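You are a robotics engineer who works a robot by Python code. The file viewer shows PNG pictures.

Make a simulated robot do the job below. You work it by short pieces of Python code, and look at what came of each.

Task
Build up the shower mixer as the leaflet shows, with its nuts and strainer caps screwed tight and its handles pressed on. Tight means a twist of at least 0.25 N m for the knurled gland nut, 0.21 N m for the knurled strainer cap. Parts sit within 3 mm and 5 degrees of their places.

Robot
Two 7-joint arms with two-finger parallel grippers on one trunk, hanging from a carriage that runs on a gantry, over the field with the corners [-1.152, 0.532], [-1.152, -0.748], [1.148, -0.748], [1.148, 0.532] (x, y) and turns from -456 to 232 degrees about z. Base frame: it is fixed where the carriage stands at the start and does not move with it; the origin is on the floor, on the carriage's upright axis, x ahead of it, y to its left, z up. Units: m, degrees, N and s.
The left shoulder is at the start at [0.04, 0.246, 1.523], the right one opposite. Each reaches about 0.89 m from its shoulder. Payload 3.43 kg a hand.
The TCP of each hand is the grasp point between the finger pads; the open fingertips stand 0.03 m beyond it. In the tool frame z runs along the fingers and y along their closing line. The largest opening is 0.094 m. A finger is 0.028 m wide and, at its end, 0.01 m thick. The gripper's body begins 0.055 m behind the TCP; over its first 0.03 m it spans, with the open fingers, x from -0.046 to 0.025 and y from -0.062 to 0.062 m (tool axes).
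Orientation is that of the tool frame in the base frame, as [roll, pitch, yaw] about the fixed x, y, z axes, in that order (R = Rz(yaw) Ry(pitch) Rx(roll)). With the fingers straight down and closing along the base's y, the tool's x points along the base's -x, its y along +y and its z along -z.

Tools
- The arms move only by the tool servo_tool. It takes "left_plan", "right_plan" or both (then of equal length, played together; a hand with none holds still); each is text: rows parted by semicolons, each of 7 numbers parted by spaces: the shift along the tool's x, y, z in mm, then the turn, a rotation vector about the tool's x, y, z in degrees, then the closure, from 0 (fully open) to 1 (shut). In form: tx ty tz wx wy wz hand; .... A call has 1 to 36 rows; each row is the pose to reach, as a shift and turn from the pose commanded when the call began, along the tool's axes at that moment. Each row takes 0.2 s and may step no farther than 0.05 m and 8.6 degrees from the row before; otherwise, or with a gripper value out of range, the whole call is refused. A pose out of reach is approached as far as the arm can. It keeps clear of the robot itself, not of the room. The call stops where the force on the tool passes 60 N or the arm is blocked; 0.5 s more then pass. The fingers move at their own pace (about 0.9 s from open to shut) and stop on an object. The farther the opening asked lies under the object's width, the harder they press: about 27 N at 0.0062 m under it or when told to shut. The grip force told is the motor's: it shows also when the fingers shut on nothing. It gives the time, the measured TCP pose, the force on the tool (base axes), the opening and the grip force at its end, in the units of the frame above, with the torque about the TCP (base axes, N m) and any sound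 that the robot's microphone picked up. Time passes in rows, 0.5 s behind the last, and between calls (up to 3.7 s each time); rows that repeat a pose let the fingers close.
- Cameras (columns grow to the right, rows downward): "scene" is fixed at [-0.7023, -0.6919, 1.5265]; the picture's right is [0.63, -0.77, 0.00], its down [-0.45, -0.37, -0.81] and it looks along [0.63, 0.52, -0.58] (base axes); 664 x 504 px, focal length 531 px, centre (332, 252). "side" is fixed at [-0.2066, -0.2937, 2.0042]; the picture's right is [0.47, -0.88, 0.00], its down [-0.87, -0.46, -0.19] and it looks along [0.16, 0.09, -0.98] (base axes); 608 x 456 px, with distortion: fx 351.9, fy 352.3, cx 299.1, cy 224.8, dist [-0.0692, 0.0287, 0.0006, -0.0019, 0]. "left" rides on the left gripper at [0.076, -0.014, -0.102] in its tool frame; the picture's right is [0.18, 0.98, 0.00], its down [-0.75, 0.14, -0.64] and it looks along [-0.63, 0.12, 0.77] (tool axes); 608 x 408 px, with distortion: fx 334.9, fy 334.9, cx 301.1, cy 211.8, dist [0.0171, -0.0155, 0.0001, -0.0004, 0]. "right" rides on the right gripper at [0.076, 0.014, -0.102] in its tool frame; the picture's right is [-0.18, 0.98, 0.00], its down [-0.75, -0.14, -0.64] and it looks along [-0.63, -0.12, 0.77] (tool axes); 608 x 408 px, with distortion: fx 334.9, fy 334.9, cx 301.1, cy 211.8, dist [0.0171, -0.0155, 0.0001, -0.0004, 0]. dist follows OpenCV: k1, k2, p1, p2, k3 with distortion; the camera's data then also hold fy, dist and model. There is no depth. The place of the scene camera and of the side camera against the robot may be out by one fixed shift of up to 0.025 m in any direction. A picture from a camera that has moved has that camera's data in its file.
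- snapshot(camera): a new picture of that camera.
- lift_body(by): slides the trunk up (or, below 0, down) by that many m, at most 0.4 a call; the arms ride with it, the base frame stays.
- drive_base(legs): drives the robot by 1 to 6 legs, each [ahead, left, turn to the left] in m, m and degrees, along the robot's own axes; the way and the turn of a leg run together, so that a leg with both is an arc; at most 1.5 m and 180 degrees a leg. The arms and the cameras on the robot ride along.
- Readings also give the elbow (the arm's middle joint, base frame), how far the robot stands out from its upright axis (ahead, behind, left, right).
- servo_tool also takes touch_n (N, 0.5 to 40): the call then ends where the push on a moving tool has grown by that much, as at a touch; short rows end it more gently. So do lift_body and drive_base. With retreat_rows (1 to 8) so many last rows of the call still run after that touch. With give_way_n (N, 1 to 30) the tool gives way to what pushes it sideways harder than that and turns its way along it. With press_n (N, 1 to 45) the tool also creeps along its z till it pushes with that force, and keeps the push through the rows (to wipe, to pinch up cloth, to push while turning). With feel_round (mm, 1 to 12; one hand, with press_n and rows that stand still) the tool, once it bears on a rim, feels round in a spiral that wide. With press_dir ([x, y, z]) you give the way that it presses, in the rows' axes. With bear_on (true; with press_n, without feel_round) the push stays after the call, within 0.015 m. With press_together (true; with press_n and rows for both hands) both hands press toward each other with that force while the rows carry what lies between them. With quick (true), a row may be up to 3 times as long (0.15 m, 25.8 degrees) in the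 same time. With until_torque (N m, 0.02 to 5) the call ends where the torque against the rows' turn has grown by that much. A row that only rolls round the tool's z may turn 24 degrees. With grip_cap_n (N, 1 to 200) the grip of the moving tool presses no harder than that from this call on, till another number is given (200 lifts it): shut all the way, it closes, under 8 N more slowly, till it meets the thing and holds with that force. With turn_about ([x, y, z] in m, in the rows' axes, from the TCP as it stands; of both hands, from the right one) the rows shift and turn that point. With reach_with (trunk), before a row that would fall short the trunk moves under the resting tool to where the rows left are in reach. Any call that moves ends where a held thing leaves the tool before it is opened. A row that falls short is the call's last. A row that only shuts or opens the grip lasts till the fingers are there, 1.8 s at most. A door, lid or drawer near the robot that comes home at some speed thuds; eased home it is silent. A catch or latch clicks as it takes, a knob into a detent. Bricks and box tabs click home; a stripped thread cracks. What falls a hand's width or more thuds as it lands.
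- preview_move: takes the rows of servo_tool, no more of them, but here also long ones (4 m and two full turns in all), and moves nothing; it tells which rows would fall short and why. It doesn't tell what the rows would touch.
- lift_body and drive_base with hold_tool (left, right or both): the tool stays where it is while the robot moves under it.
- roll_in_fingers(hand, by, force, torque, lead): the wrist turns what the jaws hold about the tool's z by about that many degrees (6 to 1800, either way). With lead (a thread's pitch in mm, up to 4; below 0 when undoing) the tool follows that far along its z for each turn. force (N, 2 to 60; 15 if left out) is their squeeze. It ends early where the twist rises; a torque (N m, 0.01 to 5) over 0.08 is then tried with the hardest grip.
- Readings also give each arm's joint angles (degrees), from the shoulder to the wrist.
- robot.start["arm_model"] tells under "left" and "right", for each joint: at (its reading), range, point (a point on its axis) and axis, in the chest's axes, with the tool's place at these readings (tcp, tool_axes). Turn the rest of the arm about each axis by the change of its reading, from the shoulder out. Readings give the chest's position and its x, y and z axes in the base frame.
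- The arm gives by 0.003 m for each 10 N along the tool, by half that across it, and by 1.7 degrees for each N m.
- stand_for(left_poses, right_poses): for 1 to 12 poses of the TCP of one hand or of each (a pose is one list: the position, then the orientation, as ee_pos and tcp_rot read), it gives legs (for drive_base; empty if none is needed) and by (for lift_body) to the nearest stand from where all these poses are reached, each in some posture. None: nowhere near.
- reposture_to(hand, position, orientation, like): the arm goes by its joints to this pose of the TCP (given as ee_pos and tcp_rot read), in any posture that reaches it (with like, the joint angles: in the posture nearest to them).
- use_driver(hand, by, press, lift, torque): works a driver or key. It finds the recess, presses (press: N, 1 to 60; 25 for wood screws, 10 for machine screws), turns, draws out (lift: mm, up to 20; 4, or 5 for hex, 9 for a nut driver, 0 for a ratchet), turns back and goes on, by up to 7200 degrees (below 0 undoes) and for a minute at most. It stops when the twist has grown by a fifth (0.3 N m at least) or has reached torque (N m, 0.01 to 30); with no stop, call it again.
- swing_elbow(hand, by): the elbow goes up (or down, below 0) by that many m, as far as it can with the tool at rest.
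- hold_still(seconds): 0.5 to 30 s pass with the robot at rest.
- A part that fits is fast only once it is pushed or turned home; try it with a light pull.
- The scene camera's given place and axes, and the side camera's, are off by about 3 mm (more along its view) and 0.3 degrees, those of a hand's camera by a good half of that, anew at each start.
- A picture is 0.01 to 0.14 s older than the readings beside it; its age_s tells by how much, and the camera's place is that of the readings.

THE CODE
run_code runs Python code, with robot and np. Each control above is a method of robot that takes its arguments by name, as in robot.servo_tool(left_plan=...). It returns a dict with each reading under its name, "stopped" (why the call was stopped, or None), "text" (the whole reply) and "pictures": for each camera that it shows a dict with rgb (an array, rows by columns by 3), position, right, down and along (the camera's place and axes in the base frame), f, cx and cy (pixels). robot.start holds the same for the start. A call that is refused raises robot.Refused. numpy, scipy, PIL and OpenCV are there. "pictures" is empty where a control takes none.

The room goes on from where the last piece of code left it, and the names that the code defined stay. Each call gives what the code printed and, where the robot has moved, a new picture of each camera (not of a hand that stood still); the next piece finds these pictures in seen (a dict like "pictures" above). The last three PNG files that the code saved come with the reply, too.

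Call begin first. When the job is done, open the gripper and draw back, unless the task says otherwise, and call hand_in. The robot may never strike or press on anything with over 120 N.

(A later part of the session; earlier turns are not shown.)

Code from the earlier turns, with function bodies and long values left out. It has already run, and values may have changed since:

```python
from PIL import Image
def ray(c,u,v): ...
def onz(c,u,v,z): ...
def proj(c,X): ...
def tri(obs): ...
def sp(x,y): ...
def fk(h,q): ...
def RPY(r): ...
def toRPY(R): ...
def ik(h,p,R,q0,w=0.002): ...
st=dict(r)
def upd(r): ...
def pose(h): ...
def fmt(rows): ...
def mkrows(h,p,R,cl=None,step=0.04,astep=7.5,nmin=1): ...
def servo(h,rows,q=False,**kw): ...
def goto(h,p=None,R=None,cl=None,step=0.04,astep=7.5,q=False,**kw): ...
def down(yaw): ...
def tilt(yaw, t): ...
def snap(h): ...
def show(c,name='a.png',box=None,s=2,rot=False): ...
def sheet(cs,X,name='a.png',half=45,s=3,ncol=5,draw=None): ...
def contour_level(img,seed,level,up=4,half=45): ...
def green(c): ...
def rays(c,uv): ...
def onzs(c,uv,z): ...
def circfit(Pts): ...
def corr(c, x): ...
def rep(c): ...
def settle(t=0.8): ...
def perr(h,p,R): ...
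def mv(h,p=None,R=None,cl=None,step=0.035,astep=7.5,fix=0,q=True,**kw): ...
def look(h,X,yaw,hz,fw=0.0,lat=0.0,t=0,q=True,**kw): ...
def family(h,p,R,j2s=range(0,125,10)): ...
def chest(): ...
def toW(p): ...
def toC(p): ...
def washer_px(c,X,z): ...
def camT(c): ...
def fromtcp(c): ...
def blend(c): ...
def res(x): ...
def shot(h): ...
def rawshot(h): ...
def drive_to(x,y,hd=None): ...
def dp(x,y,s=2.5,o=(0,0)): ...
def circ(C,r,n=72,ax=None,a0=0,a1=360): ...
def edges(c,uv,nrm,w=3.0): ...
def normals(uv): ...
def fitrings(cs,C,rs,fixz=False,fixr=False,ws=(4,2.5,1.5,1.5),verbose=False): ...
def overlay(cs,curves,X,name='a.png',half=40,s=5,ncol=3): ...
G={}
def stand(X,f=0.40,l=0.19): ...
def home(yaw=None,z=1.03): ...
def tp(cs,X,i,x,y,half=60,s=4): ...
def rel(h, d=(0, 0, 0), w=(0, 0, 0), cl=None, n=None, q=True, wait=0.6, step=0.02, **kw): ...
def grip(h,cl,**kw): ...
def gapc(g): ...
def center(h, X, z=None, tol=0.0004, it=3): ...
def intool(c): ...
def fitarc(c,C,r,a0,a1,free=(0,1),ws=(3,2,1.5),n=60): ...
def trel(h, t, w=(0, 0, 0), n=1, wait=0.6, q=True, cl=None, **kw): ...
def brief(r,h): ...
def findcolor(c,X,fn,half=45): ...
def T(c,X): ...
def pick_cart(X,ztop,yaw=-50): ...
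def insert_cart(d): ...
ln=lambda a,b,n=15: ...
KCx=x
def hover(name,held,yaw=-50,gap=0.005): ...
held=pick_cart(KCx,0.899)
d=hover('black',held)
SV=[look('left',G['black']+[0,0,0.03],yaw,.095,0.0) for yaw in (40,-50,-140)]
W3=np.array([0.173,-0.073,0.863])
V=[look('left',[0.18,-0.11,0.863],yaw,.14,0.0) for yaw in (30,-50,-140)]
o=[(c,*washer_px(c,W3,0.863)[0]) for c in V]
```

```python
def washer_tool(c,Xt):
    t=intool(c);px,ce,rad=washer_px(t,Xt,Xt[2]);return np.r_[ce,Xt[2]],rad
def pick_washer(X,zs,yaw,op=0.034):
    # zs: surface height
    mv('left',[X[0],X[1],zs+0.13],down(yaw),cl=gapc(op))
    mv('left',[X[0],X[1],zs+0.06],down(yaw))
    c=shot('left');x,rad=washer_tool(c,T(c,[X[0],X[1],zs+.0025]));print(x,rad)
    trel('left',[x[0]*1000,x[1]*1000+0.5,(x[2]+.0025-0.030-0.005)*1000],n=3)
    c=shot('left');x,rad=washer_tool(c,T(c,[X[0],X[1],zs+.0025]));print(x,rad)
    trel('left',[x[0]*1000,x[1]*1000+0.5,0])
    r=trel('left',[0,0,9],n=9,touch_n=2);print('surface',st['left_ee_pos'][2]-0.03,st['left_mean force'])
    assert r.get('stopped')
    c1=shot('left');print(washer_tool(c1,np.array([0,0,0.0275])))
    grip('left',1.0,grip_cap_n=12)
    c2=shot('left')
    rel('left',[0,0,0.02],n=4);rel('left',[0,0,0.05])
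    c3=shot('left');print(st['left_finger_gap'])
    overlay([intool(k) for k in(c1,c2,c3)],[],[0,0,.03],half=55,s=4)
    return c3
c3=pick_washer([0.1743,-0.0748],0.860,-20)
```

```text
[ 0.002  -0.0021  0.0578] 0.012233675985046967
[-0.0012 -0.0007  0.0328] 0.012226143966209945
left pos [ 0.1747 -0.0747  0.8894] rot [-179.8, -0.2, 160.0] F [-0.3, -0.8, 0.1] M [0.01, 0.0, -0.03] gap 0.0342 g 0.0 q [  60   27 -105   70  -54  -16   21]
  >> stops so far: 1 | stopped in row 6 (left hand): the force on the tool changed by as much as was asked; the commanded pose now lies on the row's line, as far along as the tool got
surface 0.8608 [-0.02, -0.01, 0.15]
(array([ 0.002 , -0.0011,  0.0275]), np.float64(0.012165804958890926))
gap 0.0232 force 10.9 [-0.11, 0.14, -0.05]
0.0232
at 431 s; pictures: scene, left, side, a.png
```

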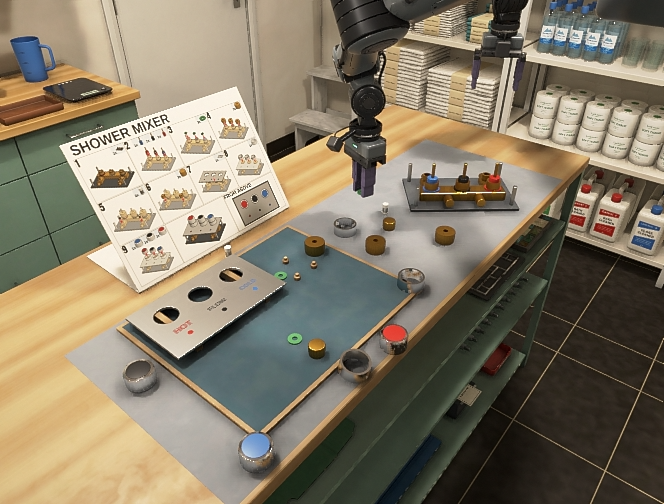

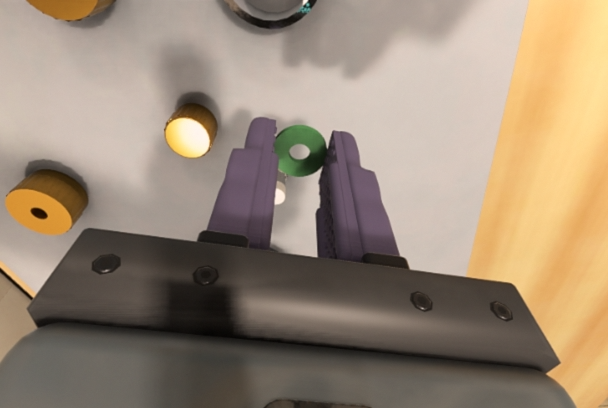

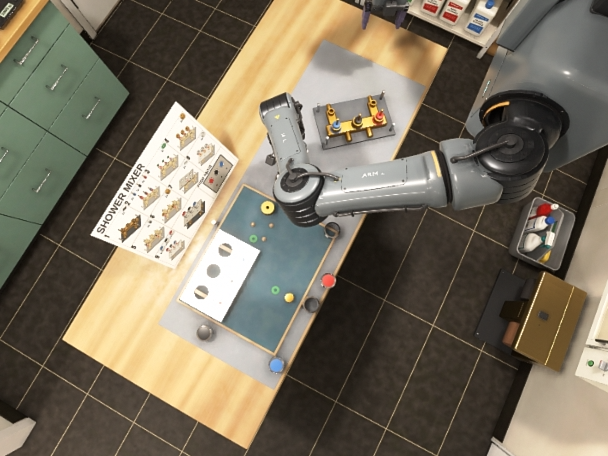

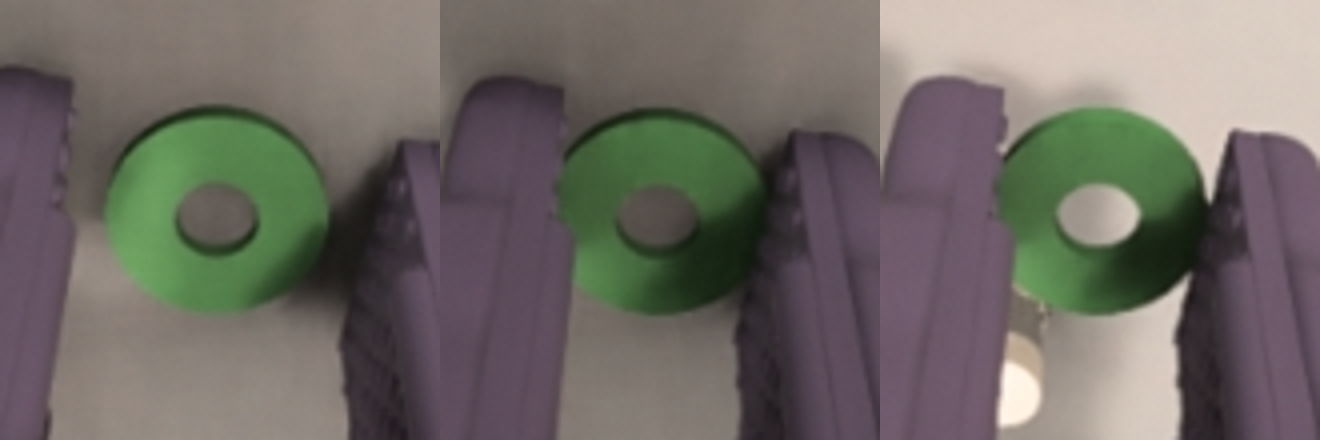

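```python
def held_washer(c,x0):
    t=intool(c)
    xo,e=fitarc(t,[x0[0],x0[1],0.028],0.0122,125,235)     # far outer top edge
    xb,e2=fitarc(t,[x0[0],x0[1],0.030],0.0122,-55,55)    # near bottom edge
    xi,e3=fitarc(t,[x0[0],x0[1],0.028],0.0045,-80,80,ws=(2,1.5))  # near edge of hole
    print(xo,xb,xi);return np.r_[(xo[:2]+xb[:2]+xi[:2])/3,0.030]
def stem_tool(c,n):
    t=intool(c);Xp=T(c,G[n+'_top']);Xp[2]=T(c,[*G[n+'_top'][:2],0.9245])[2];Xs=T(c,[*G[n+'_tip'][:2],0.9595])
    return t,Xp,Xs
hw=held_washer(c3,[0.0017,-0.0006])
home(-50,1.03)
stand(G['blue'],l=0.17)
def hover_washer(n,hw):
    X=G[n+'_tip']
    mv('left',[X[0],X[1],1.03],down(-50))
    c=shot('left');t,Xp,Xs=stem_tool(c,n)
    xp,e=fitarc(t,Xp,0.0123,-130,130);xs,e2=fitarc(t,Xs+np.r_[(xp[:3]-Xp)[:2],0],0.004,100,260,ws=(2.5,1.5));print(Xp,xp,e,Xs,xs,e2)
    dd=xs[:2]-xp[:2]
    trel('left',[(xs[0]-hw[0])*1000,(xs[1]-hw[1])*1000,(Xs[2]-0.030-0.004)*1000],n=4)
    c2=shot('left');t2,Xp2,Xs2=stem_tool(c2,n)
    xp2,e=fitarc(t2,np.r_[hw[:2]-dd,Xp2[2]],0.0123,-100,100);xs2=np.r_[xp2[:2]+dd,Xs2[2]];print(xp2,e,xs2)
    overlay([t],[circ(xp[:3],.0123,36),circ(xs[:3],.004,16),circ(hw-[0,0,.002],.0045,16)],[0,0,.06],'a.png',half=55,s=6)
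    overlay([t2],[circ(xp2[:3],.0123,36),circ(xs2[:3],.004,16)],[0,0,.04],'b.png',half=55,s=6)
    return (xs2-hw)*1000
d=hover_washer('blue',hw);print(d)
```

```text
[ 0.0009 -0.0009  0.028   0.0122] [ 0.0018 -0.0008  0.03    0.0122] [ 0.0016 -0.0007  0.028   0.0045]
at [0.5278, -0.5463, 90.8]
[-0.0013  0.0003  0.105 ] [-0.0008  0.0006  0.105   0.0123] 0.13104956756344166 [-0.0009  0.0002  0.07  ] [-0.0005  0.001   0.07    0.004 ] 0.23604106282188236
[ 0.0009 -0.0006  0.0696  0.0123] 0.29861543762059106 [ 0.0012 -0.0002  0.0346]
[-0.2141  0.5852  4.6411]
at 441 s; pictures: scene, right, left, side, a.png, b.png
```

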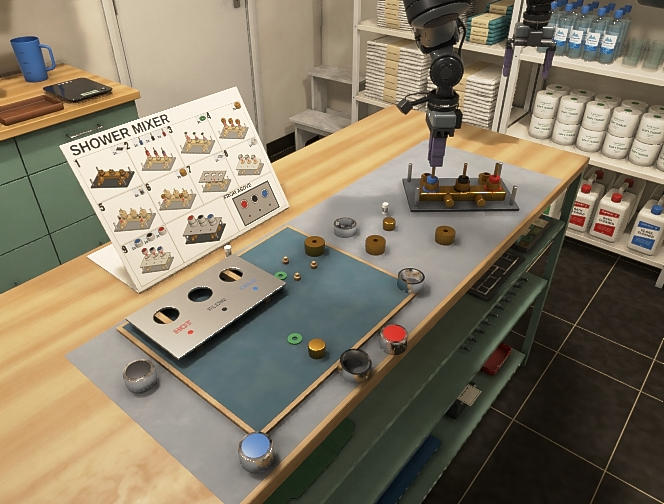

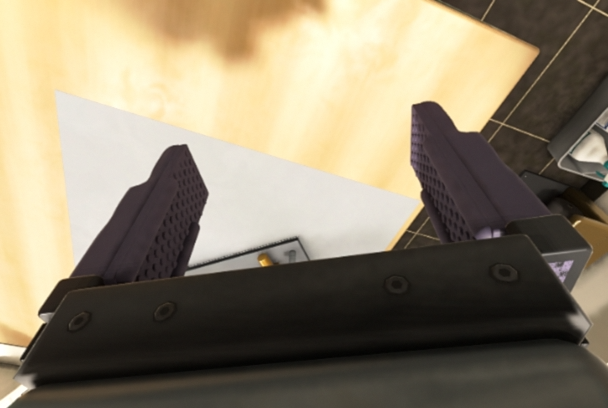

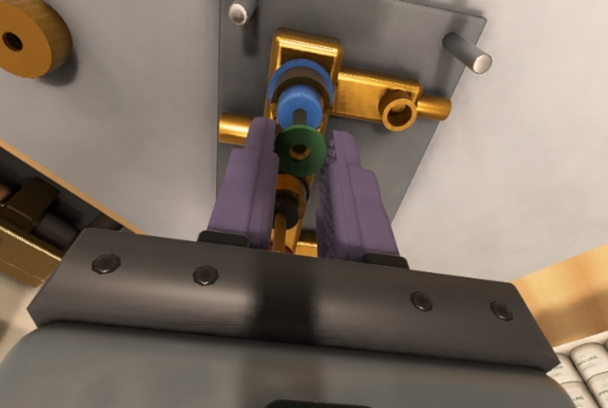

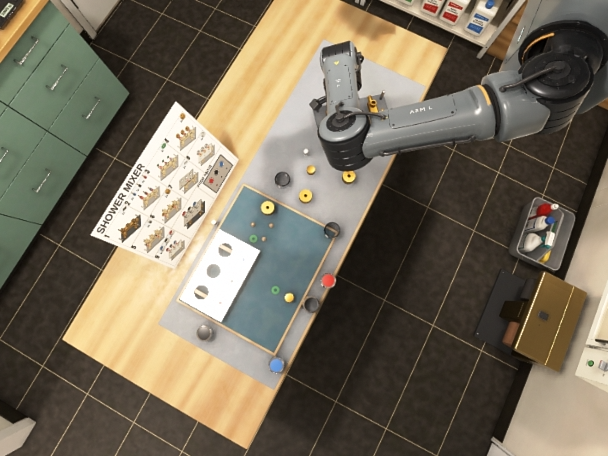

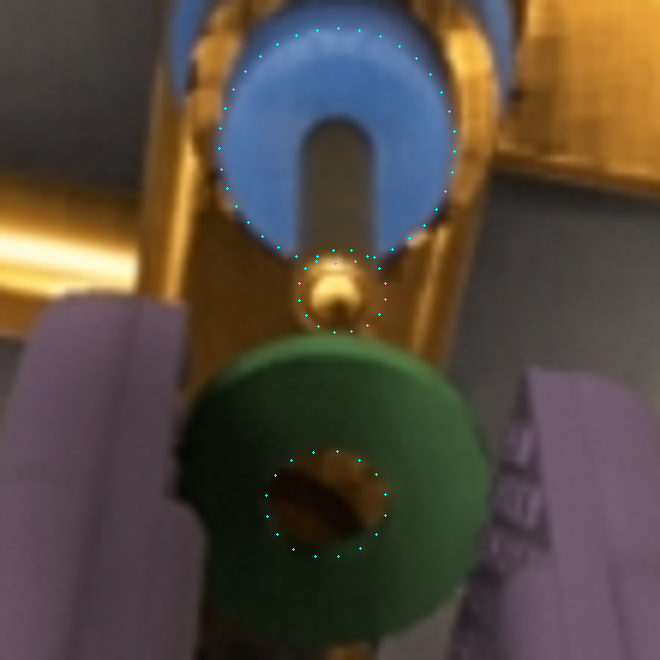

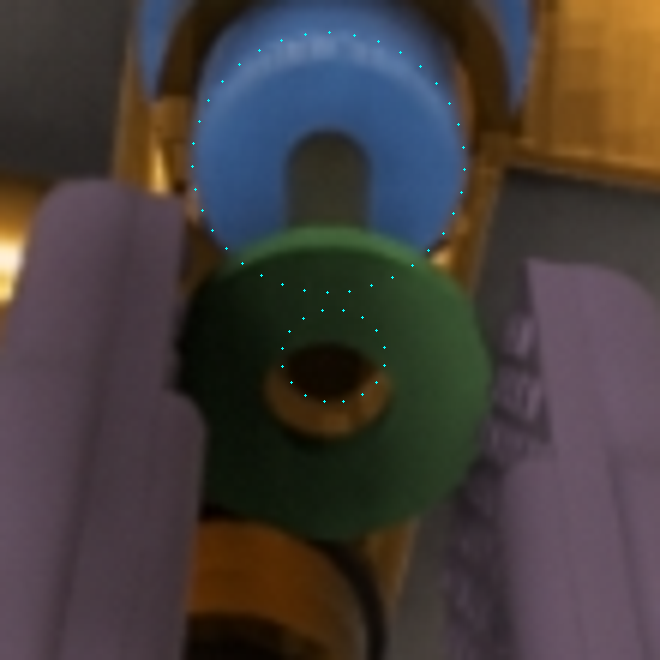

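```python
trel('left',[-0.2,0.3,1.5])
r=trel('left',[0,0,10],n=10,touch_n=1.5)
c=shot('left');print(c['tp'],st['left_finger_gap'],st['left_mean force']);overlay([intool(c)],[],[0,0,.04],'b.png',half=55,s=6)
```

```text
[ 0.3477 -0.1535  0.9826] 0.0231 [-0.14, -0.1, 0.1]
at 445 s; pictures: scene, left, side, b.png
```

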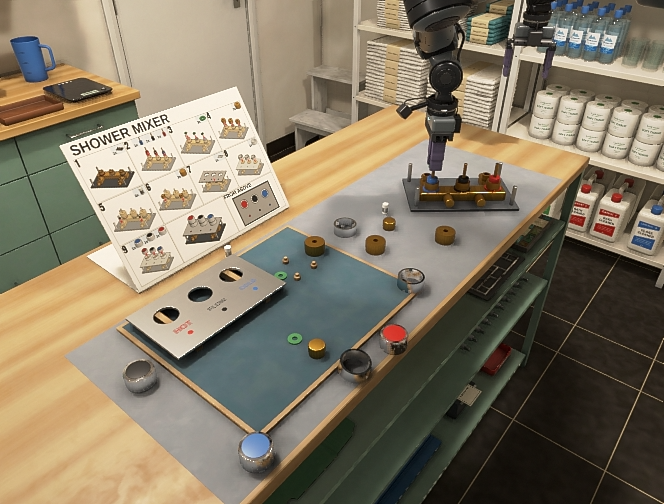

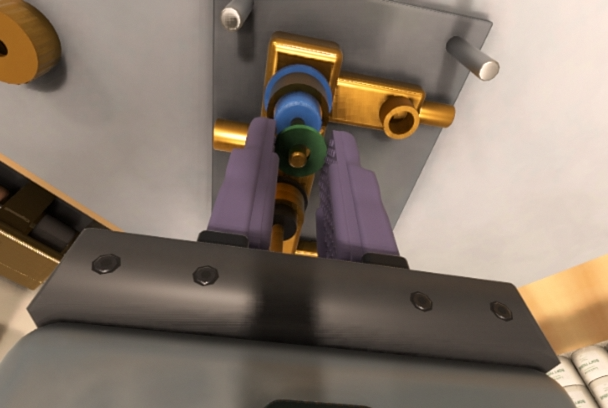

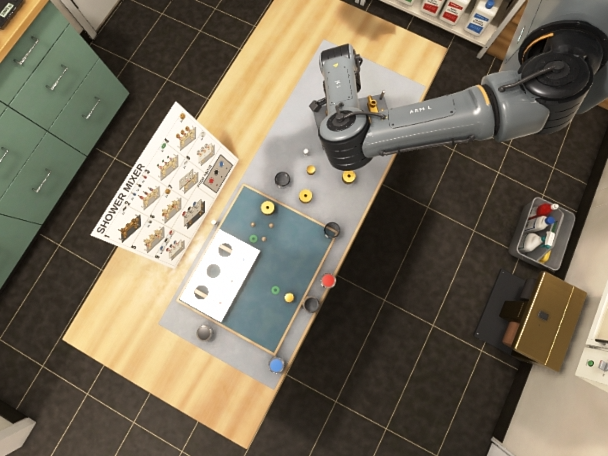

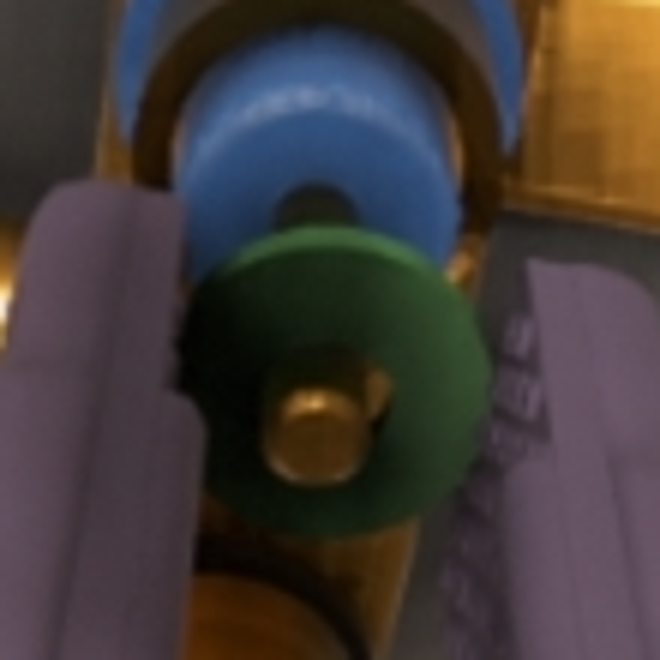

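```python
def finish_washer(dy=0):
    trel('left',[0,dy,(pose('left')[0][2]-0.961)*1000],n=8,touch_n=3)
    r=trel('left',[0,0,10],n=10,touch_n=2);print('washer bottom',st['left_ee_pos'][2]-0.03)
    grip('left',gapc(0.036));rel('left',[0,0,0.075])
    c=shot('left');overlay([intool(c)],[],[0,0,.09],'b.png',half=55,s=6)
finish_washer(-0.5)
home(-50,1.03)
stand([-0.15,-0.13],l=0.19)
W2=np.array([-0.112,-0.087,0.870])
grip('left',0.0)
V=[look('left',W2,yaw,.12,0.0) for yaw in (-50,-140)]
show(V[0],'a.png',box=(0,0,608,260),s=2.5);show(V[1],'c.png',box=(0,0,608,260),s=2.5)
print([washer_px(c,W2,0.870)[1:] for c in V])
```

```text
left pos [ 0.3468 -0.1544  0.9565] rot [-180.0, -0.1, 130.1] F [-0.5, 0.1, 1.7] M [0.04, -0.04, 0.01] gap 0.0231 g 10.2 q [  65   34 -105   94  -62  -23    6]
  >> stops so far: 1 | stopped in row 7 (left hand): the force on the tool changed by as much as was asked; the commanded pose now lies on the row's line, as far along as the tool got
washer bottom 0.9265
gap 0.0358 force 0.0 [0.16, -0.03, -0.15]
at [0.0469, -0.5272, 90.7]
gap 0.0933 force 0.1 [-0.19, 0.0, -0.06]
[(array([-0.1123, -0.0867]), np.float64(0.012577435436728157)), (array([-0.1125, -0.0862]), np.float64(0.012345001701670254))]
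at 467 s; pictures: scene, right, left, side, b.png, a.png, c.png
```

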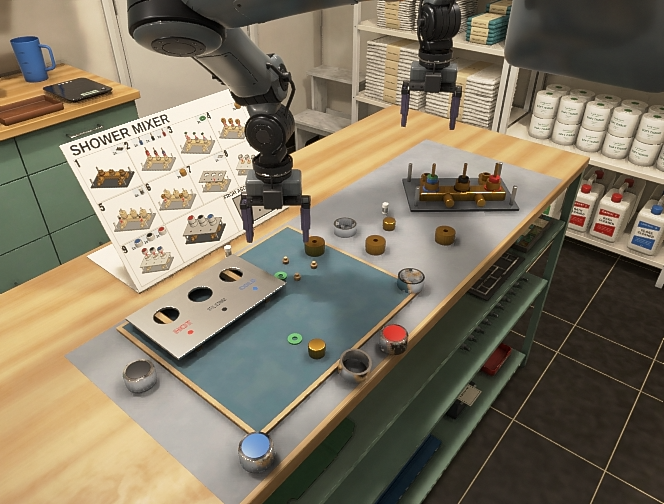

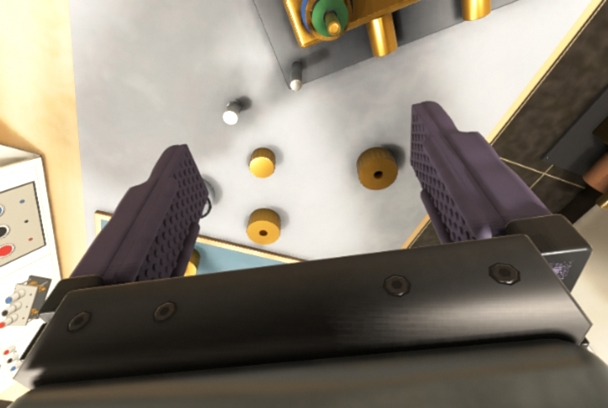

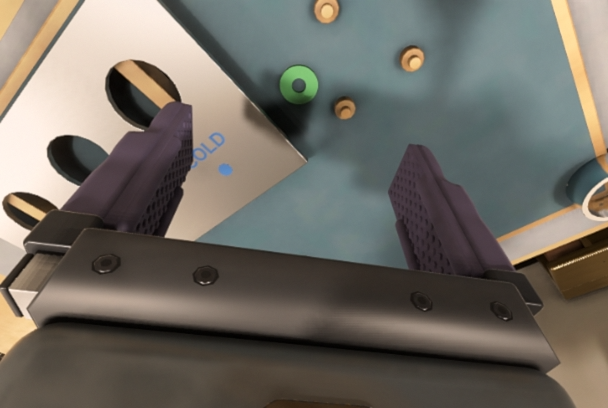

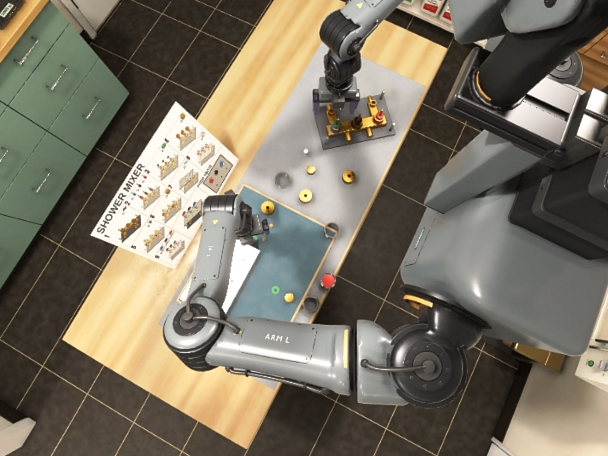

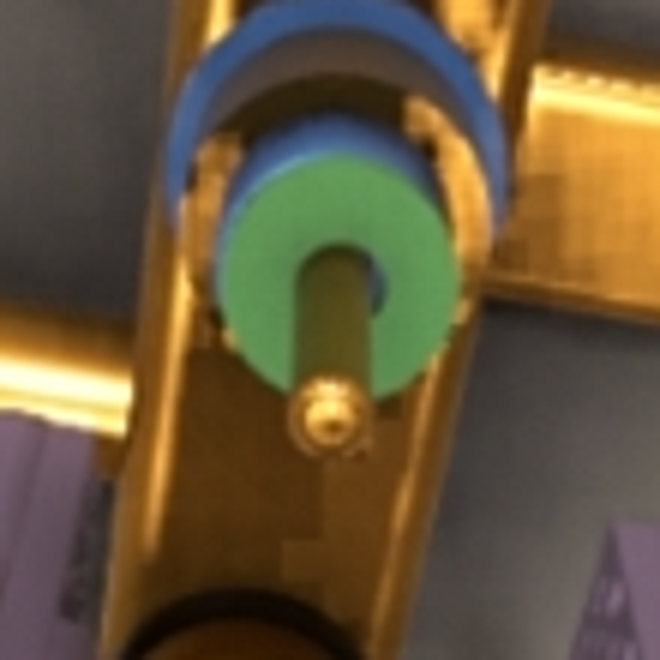

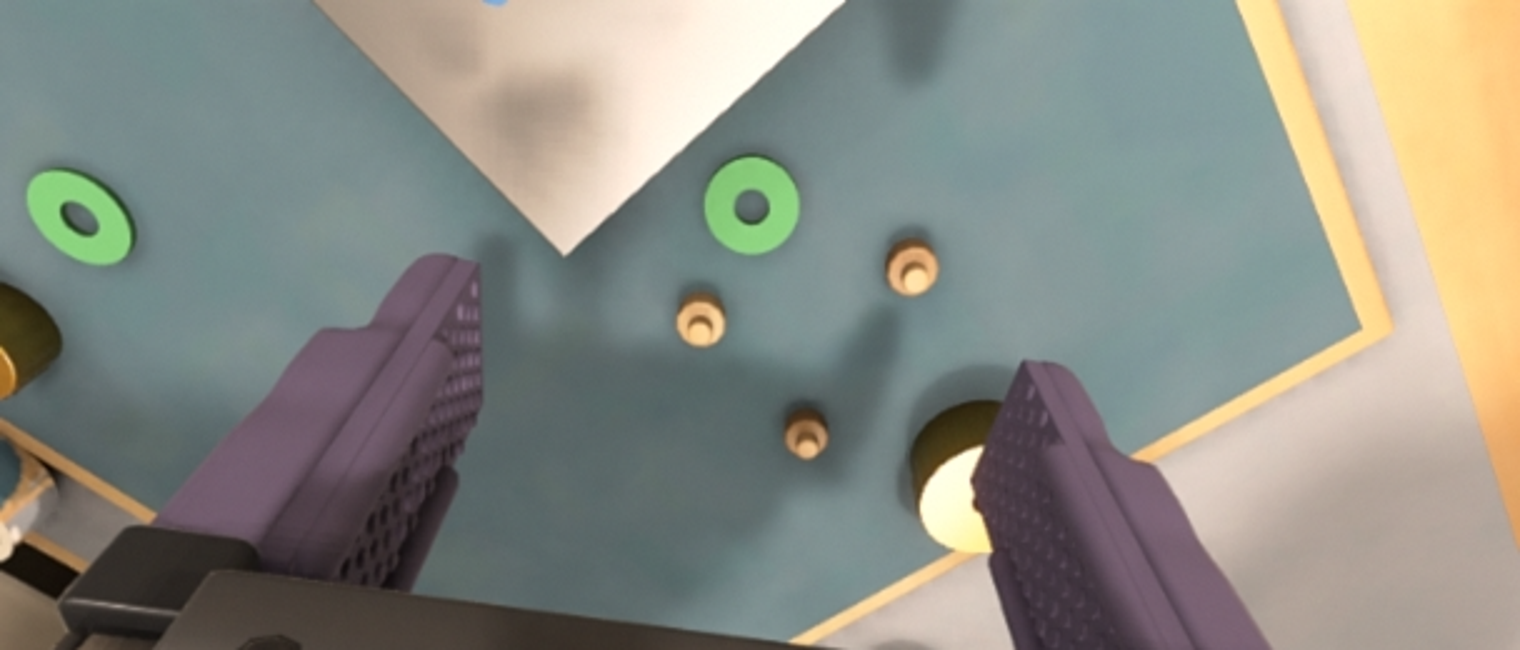

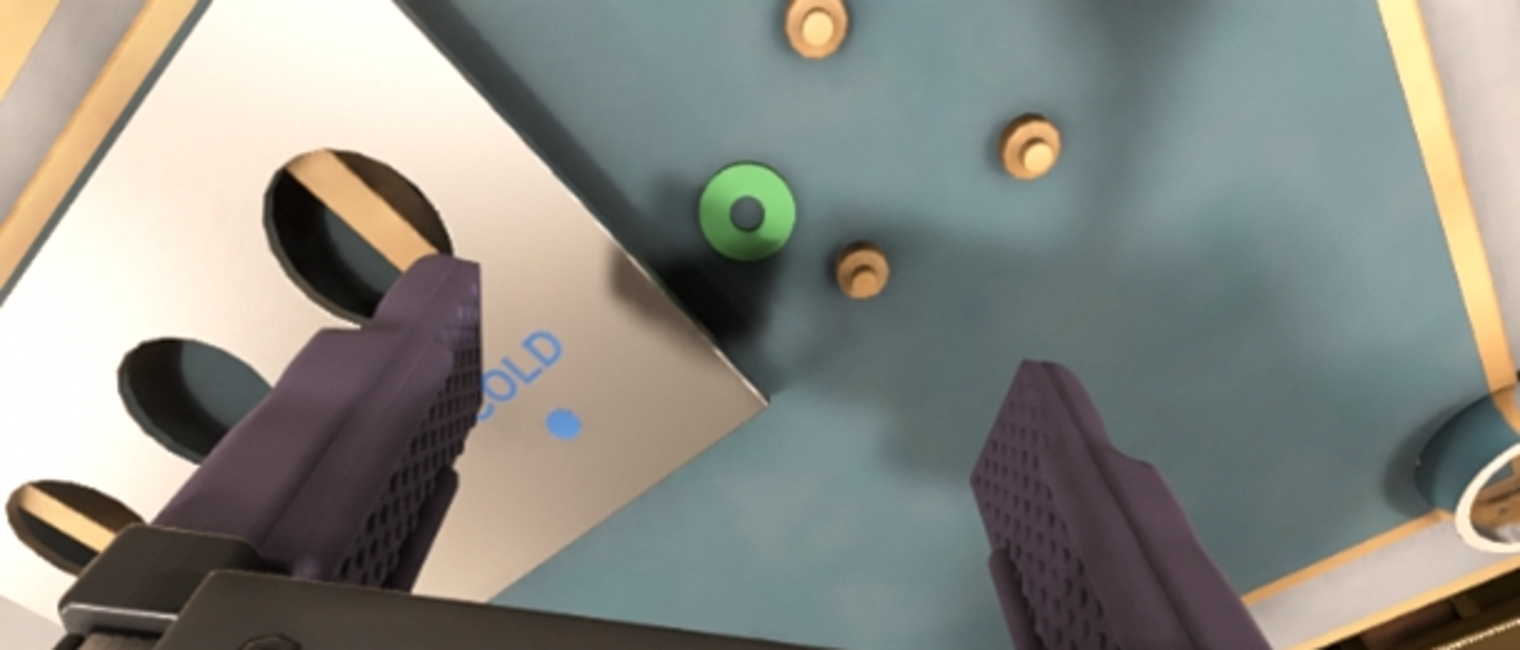

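```python
a,b=V
for n,o in [('peg1',[(a,701,326),(b,862,280)]),('peg2',[(a,914,276),(b,817,28)]),('peg3',[(a,806,443),(b,1037,156)]),('corner',[(a,565,256),(b,769,402)])]:
    print(n,tri([(k,*dp(x,y)) for k,x,y in o]))
print(onz(b,*dp(410,15),0.893),onz(a,*dp(840,3),0.893))
```

```text
peg1 (array([-0.0981, -0.1168,  0.8786]), [0.00015062681057623537, 0.00015062681057614302])
peg2 (array([-0.073 , -0.0626,  0.8793]), [2.5150544203890825e-05, 2.5150544203911262e-05])
peg3 (array([-0.0478, -0.1178,  0.8782]), [0.00014062789210136136, 0.00014062789210143815])
corner (array([-0.1374, -0.127 ,  0.8872]), [0.0004475817391269182, 0.00044758173912693377])
[-0.1351 -0.0062  0.893 ] [-0.1388 -0.0416  0.893 ]
at 467 s; pictures: none, as the robot has not moved
```

```python
t=intool(a)
def onx(t,u,v,x):
    o,r=ray(t,u,v);return o+r*(x-o[0])/r[0]
for p in [(478,262),(420,258),(367,325),(317,329),(260,400),(150,525),(1028,362),(1070,367),(1115,450),(1155,465),(1190,520),(1245,600)]:
    print(p,onx(t,*dp(*p),0.014)*1000)
def rectdist(P,c,e1,e2,h1,h2):
    d=P-c;a1=max(abs(d@e1)-h1,0);a2=max(abs(d@e2)-h2,0);return np.hypot(a1,a2)
best=[]
for ang in range(55,125,2):
  for sh in np.arange(-7,7.1,1):
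    e1=np.array([np.cos(np.radians(ang)),np.sin(np.radians(ang))]);e2=np.array([e1[1],-e1[0]]);op=29;m=[]
    for sgn in(1,-1):
        for P in([14.3,-30.3],[39.4,23.9]): m.append(rectdist(np.array(P),e1*sgn*(op/2+5)+e2*sh,e1,e2,5,14)-6.7)
        m.append(min((e1*sgn*k+e2*(sh+j))[0] for k in(op/2,op/2+16) for j in(-14,14))+25)
    best.append((round(min(m),1),ang,sh))
print(sorted(best)[-8:])
```

```text
(478, 262) [ 14.     -48.1625  30.1755]
(420, 258) [ 14.     -56.6758  27.8688]
(367, 325) [ 14.     -56.9089   4.2206]
(317, 329) [ 14.     -62.296    0.9859]
(260, 400) [ 14.     -61.8938 -17.17  ]
(150, 525) [ 14.     -62.1679 -40.4316]
(1028, 362) [14.     47.2855 29.1485]
(1070, 367) [14.     55.5061 30.0866]
(1115, 450) [14.     54.7602  3.8118]
(1155, 465) [14.     60.4432  1.2938]
(1190, 520) [ 14.      60.4608 -12.0158]
(1245, 600) [ 14.      61.1029 -27.8781]
[(np.float64(2.4), 83, np.float64(-5.0)), (np.float64(2.4), 85, np.float64(-6.0)), (np.float64(2.4), 87, np.float64(-7.0)), (np.float64(2.4), 91, np.float64(-7.0)), (np.float64(2.5), 79, np.float64(-3.0)), (np.float64(2.5), 81, np.float64(-4.0)), (np.float64(2.6), 87, np.float64(-6.0)), (np.float64(2.9), 89, np.float64(-7.0))]
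at 467 s; pictures: none, as the robot has not moved
```

```python
def pick_washer(X,zs,yaw,op=0.034,xo=0.0):
    R=down(yaw);P0=np.array([X[0],X[1],0])-R[:,0]*xo
    mv('left',[P0[0],P0[1],zs+0.13],R,cl=gapc(op))
    mv('left',[P0[0],P0[1],zs+0.065],R)
    c=shot('left');x,rad=washer_tool(c,T(c,[X[0],X[1],zs+.002]));print(x,rad)
    trel('left',[(x[0]-xo)*1000,x[1]*1000+0.6,(x[2]+.002-0.030-0.016)*1000],n=3,touch_n=3)
    c=shot('left');x,rad=washer_tool(c,T(c,[X[0],X[1],zs+.002]));print(x,rad)
    trel('left',[(x[0]-xo)*1000,x[1]*1000+0.6,0])
    r=trel('left',[0,0,20],n=16,touch_n=2);print('surface',st['left_ee_pos'][2]-0.03,st['left_mean force'])
    c1=shot('left');overlay([intool(c1)],[],[0,0,.03],half=55,s=4)
    assert r.get('stopped') and abs(st['left_ee_pos'][2]-0.03-zs)<0.0025
    x,rad=washer_tool(c1,np.array([xo,0,0.028]));print(x,rad)
    grip('left',1.0,grip_cap_n=12)
    c2=shot('left')
    rel('left',[0,0,0.03],n=6);rel('left',[0,0,0.05])
    c3=shot('left');print(st['left_finger_gap'])
    overlay([intool(k) for k in(c1,c2,c3)],[],[0,0,.03],'c.png',half=55,s=4)
    return held_washer(c3,[x[0],-0.0007])
mv('left',None,down(-70))
hw=pick_washer([-0.1124,-0.0865],0.8675,-10,op=0.030,xo=-0.003);print(hw)
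```

```text
[-0.0028 -0.0001  0.064 ] 0.012526700236447075
[-0.0034 -0.0005  0.0437] 0.012502104468659262
left pos [-0.1151 -0.0858  0.8978] rot [-180.0, -0.3, 169.8] F [0.2, -0.5, 0.6] M [0.03, -0.01, 0.03] gap 0.0293 g 0.0 q [ 57  25 -99  72 -59 -21  33]
  >> stops so far: 1 | stopped in row 14 (left hand): the force on the tool changed by as much as was asked; the commanded pose now lies on the row's line, as far along as the tool got
surface 0.8674999999999999 [-0.06, -0.13, 0.0]
[-0.0017 -0.0009  0.028 ] 0.012214622202449637
gap 0.0243 force 10.0 [-0.19, 0.07, 0.16]
0.0243
[-0.002  -0.0007  0.028   0.0122] [-0.0011 -0.0009  0.03    0.0122] [-0.0014 -0.0008  0.028   0.0045]
[-0.0015 -0.0008  0.03  ]
at 487 s; pictures: scene, left, side, a.png, c.png
```

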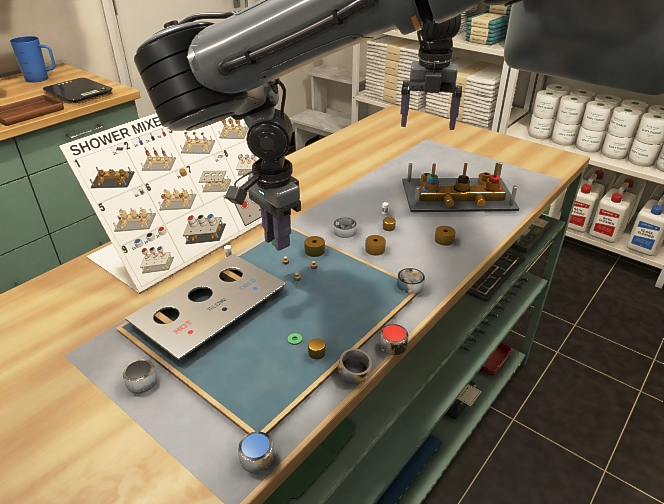

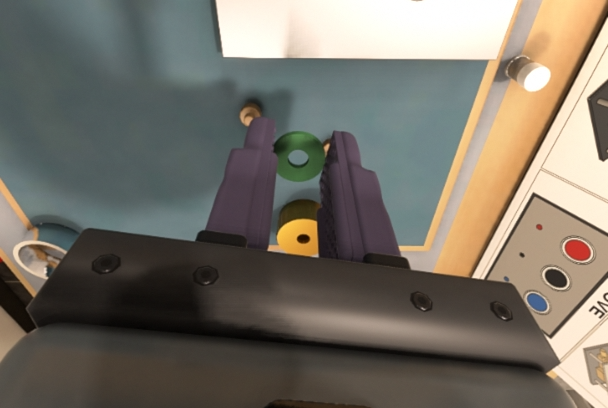

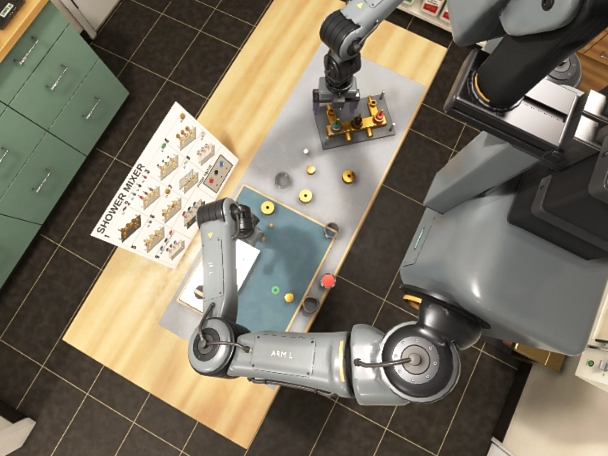

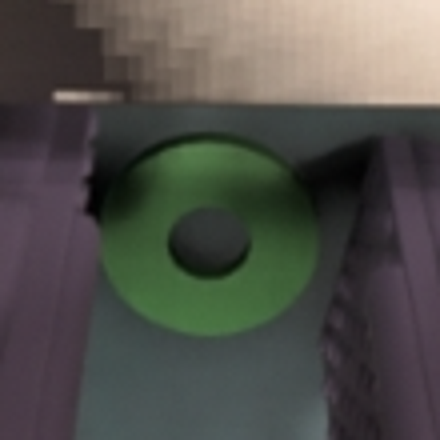

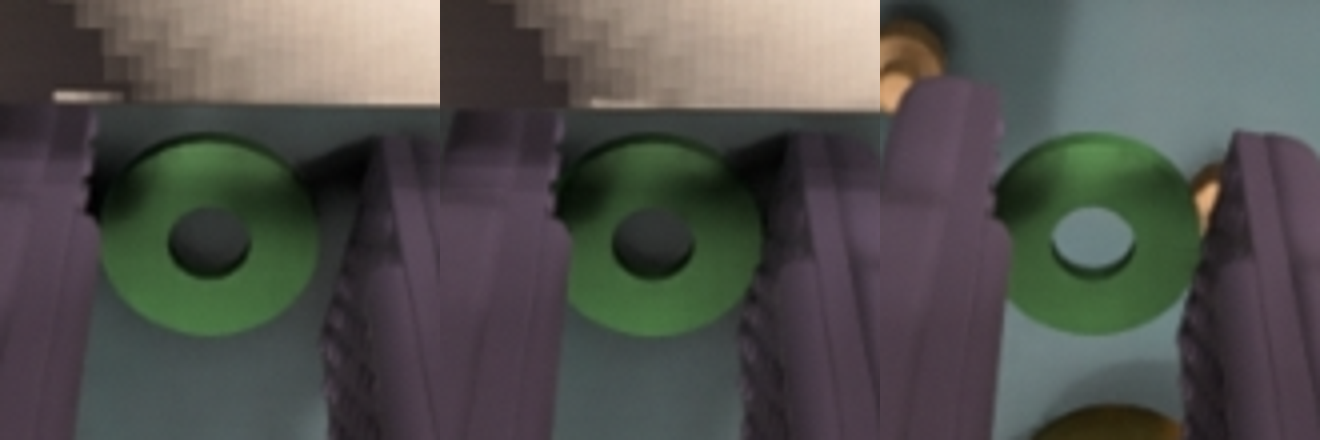

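```python
home(-50,1.03)
stand(G['black'],l=0.17)
d=hover_washer('black',hw);print(d)
```

```text
at [0.573, -0.6115, 90.6]
[0.0009 0.0002 0.1066] [0.0008 0.0003 0.1066 0.0123] 0.24233862331470818 [0.0005 0.0003 0.0716] [0.0013 0.     0.0716 0.004 ] 0.1369411710087751
[-0.0015 -0.0013  0.0681  0.0123] 0.16079462771133138 [-0.001  -0.0016  0.0331]
[ 0.5184 -0.7777  3.1319]
at 499 s; pictures: scene, right, left, side, a.png, b.png
```

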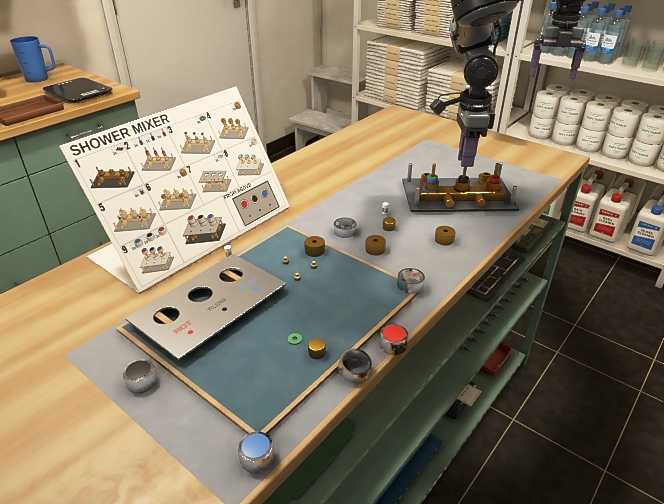

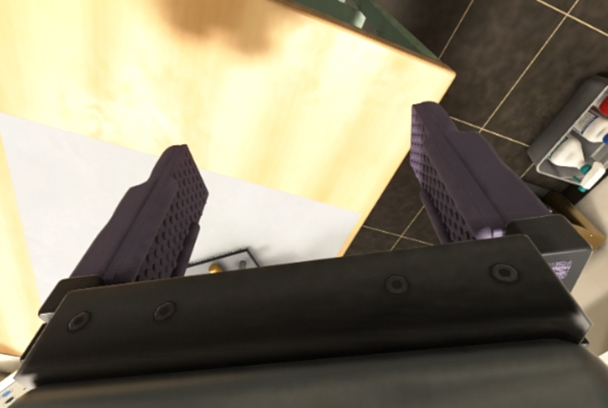

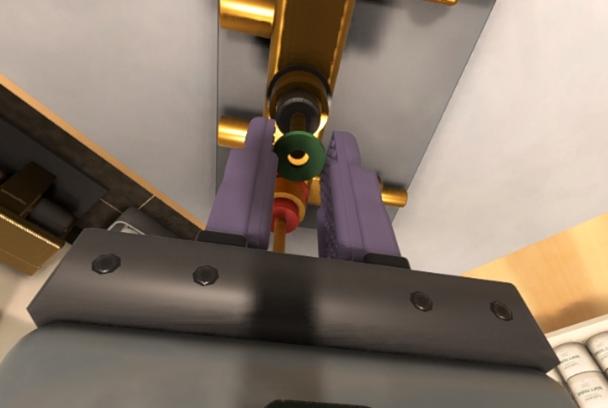

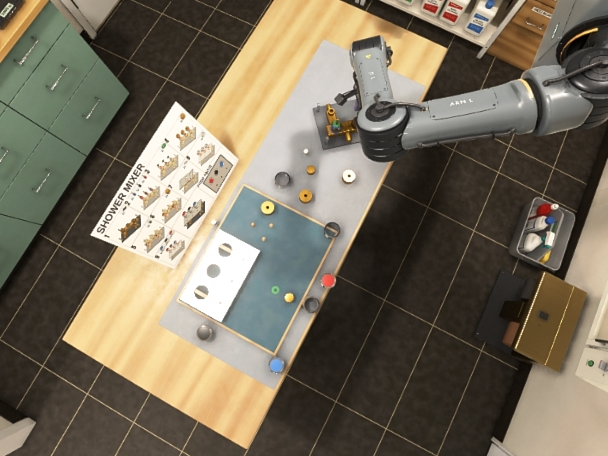

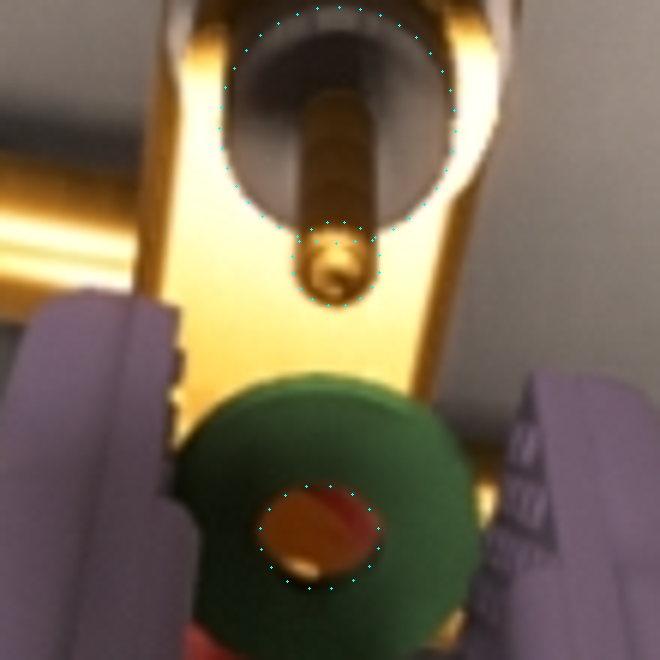

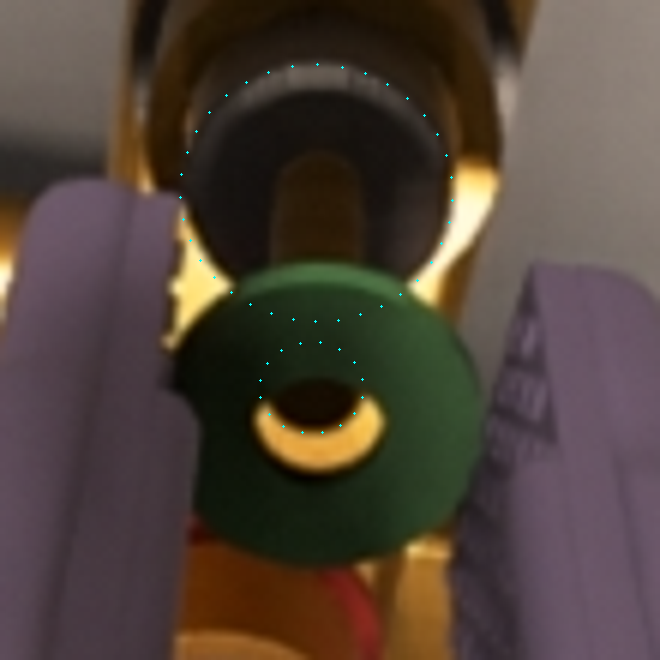

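```python
trel('left',[0.4,-0.45,0.5])
r=trel('left',[0,0,10],n=10,touch_n=1.5)
c=shot('left');print(c['tp'],st['left_finger_gap'],st['left_mean force']);overlay([intool(c)],[],[0,0,.04],'b.png',half=55,s=6)
```

```text
[ 0.3941 -0.2099  0.9812] 0.0243 [-0.17, -0.29, -0.21]
at 503 s; pictures: scene, left, side, b.png
```

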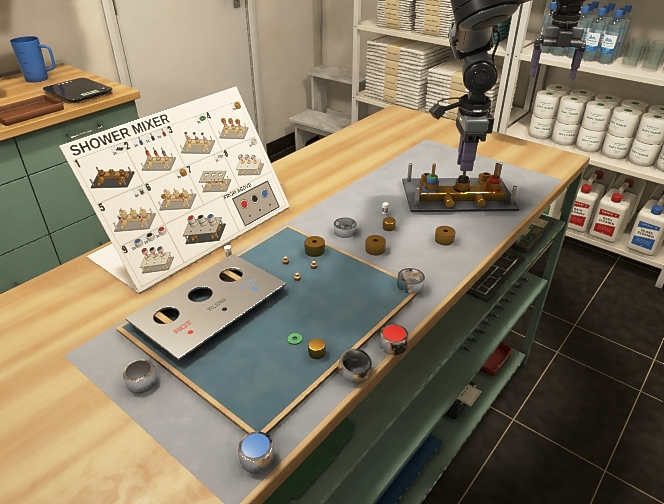

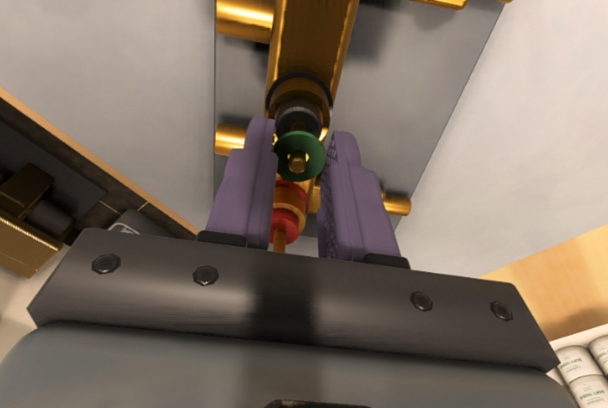

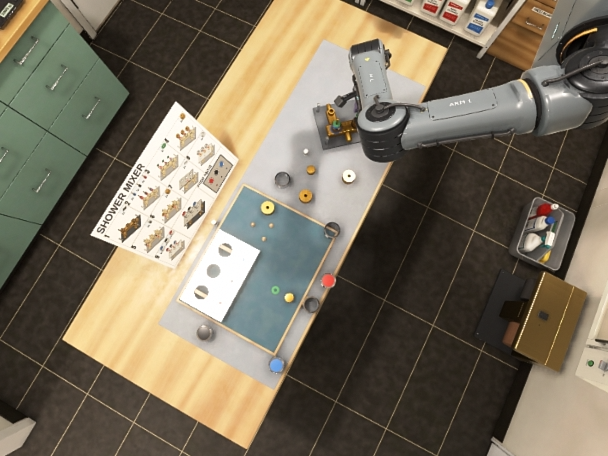

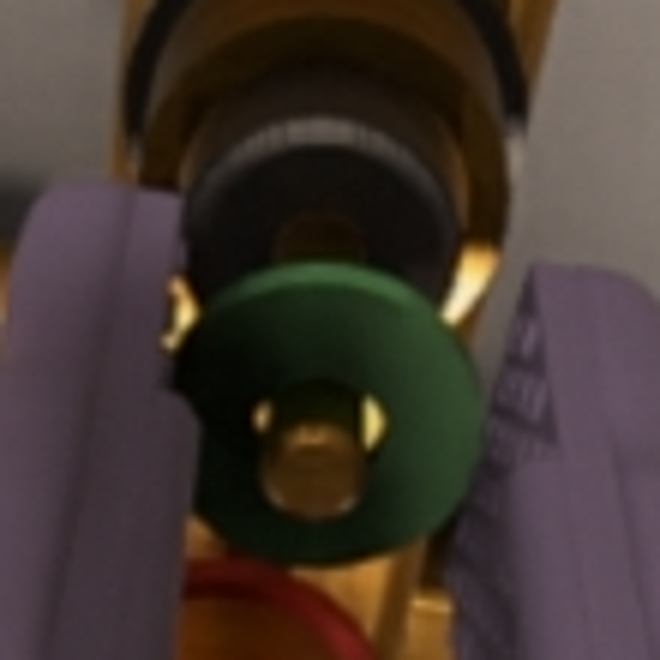

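```python
finish_washer(0)
c=shot('left');overlay([intool(c)],[],[0,0,.09],'d.png',half=55,s=6)
home(-50,1.03)
stand([-0.223,-0.228],f=0.38,l=0.19)
hw=pick_washer([-0.2231,-0.2279],0.8675,-80,op=0.033);print(hw)
home(-50,1.03)
stand(G['red'],l=0.17)
d=hover_washer('red',hw);print(d)
Image.open('d.png').save('d.png')
```

```text
left pos [ 0.3927 -0.2079  0.9559] rot [-179.9, 0.1, 129.7] F [0.0, -0.2, -0.7] M [-0.01, -0.01, -0.01] gap 0.0243 g 10.2 q [  66   33 -106   93  -61  -21    6]
  >> stops so far: 1 | stopped in row 8 (left hand): the force on the tool changed by as much as was asked; the commanded pose now lies on the row's line, as far along as the tool got
washer bottom 0.9259
gap 0.0359 force 0.1 [0.13, -0.03, 0.11]
at [-0.041, -0.6046, 91.0]
[ 0.0012 -0.0024  0.0635] 0.012544826373822572
[-0.001  -0.0006  0.0449] 0.012590032278828168
left pos [-0.2245 -0.2292  0.8979] rot [179.7, 0.1, 100.1] F [0.7, -0.8, 1.3] M [-0.02, 0.05, -0.01] gap 0.0330 g 0.1 q [  62   31 -112   88  -52  -22  -28]
  >> stops so far: 1 | stopped in row 14 (left hand): the force on the tool changed by as much as was asked; the commanded pose now lies on the row's line, as far along as the tool got
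surface 0.8678 [0.22, -0.01, 0.08]
[ 0.0008 -0.0002  0.028 ] 0.012433984734034054
gap 0.0236 force 10.3 [-0.05, -0.14, 0.31]
0.0236
[ 0.0003 -0.0007  0.028   0.0122] [ 0.001  -0.0009  0.03    0.0122] [ 0.0006 -0.0009  0.028   0.0045]
[ 0.0006 -0.0008  0.03  ]
at [0.6176, -0.6648, 90.6]
[-0.     -0.0028  0.1058] [-0.0001 -0.002   0.1058  0.0123] 0.13559882324780176 [ 0.0005 -0.0029  0.0708] [ 0.0002 -0.002   0.0708  0.004 ] 0.18886818276511974
[ 0.0001 -0.0013  0.0686  0.0123] 0.24302763853014492 [ 0.0004 -0.0013  0.0336]
[-0.2108 -0.4196  3.6179]
at 546 s; pictures: scene, right, left, side, a.png, b.png, d.png
```

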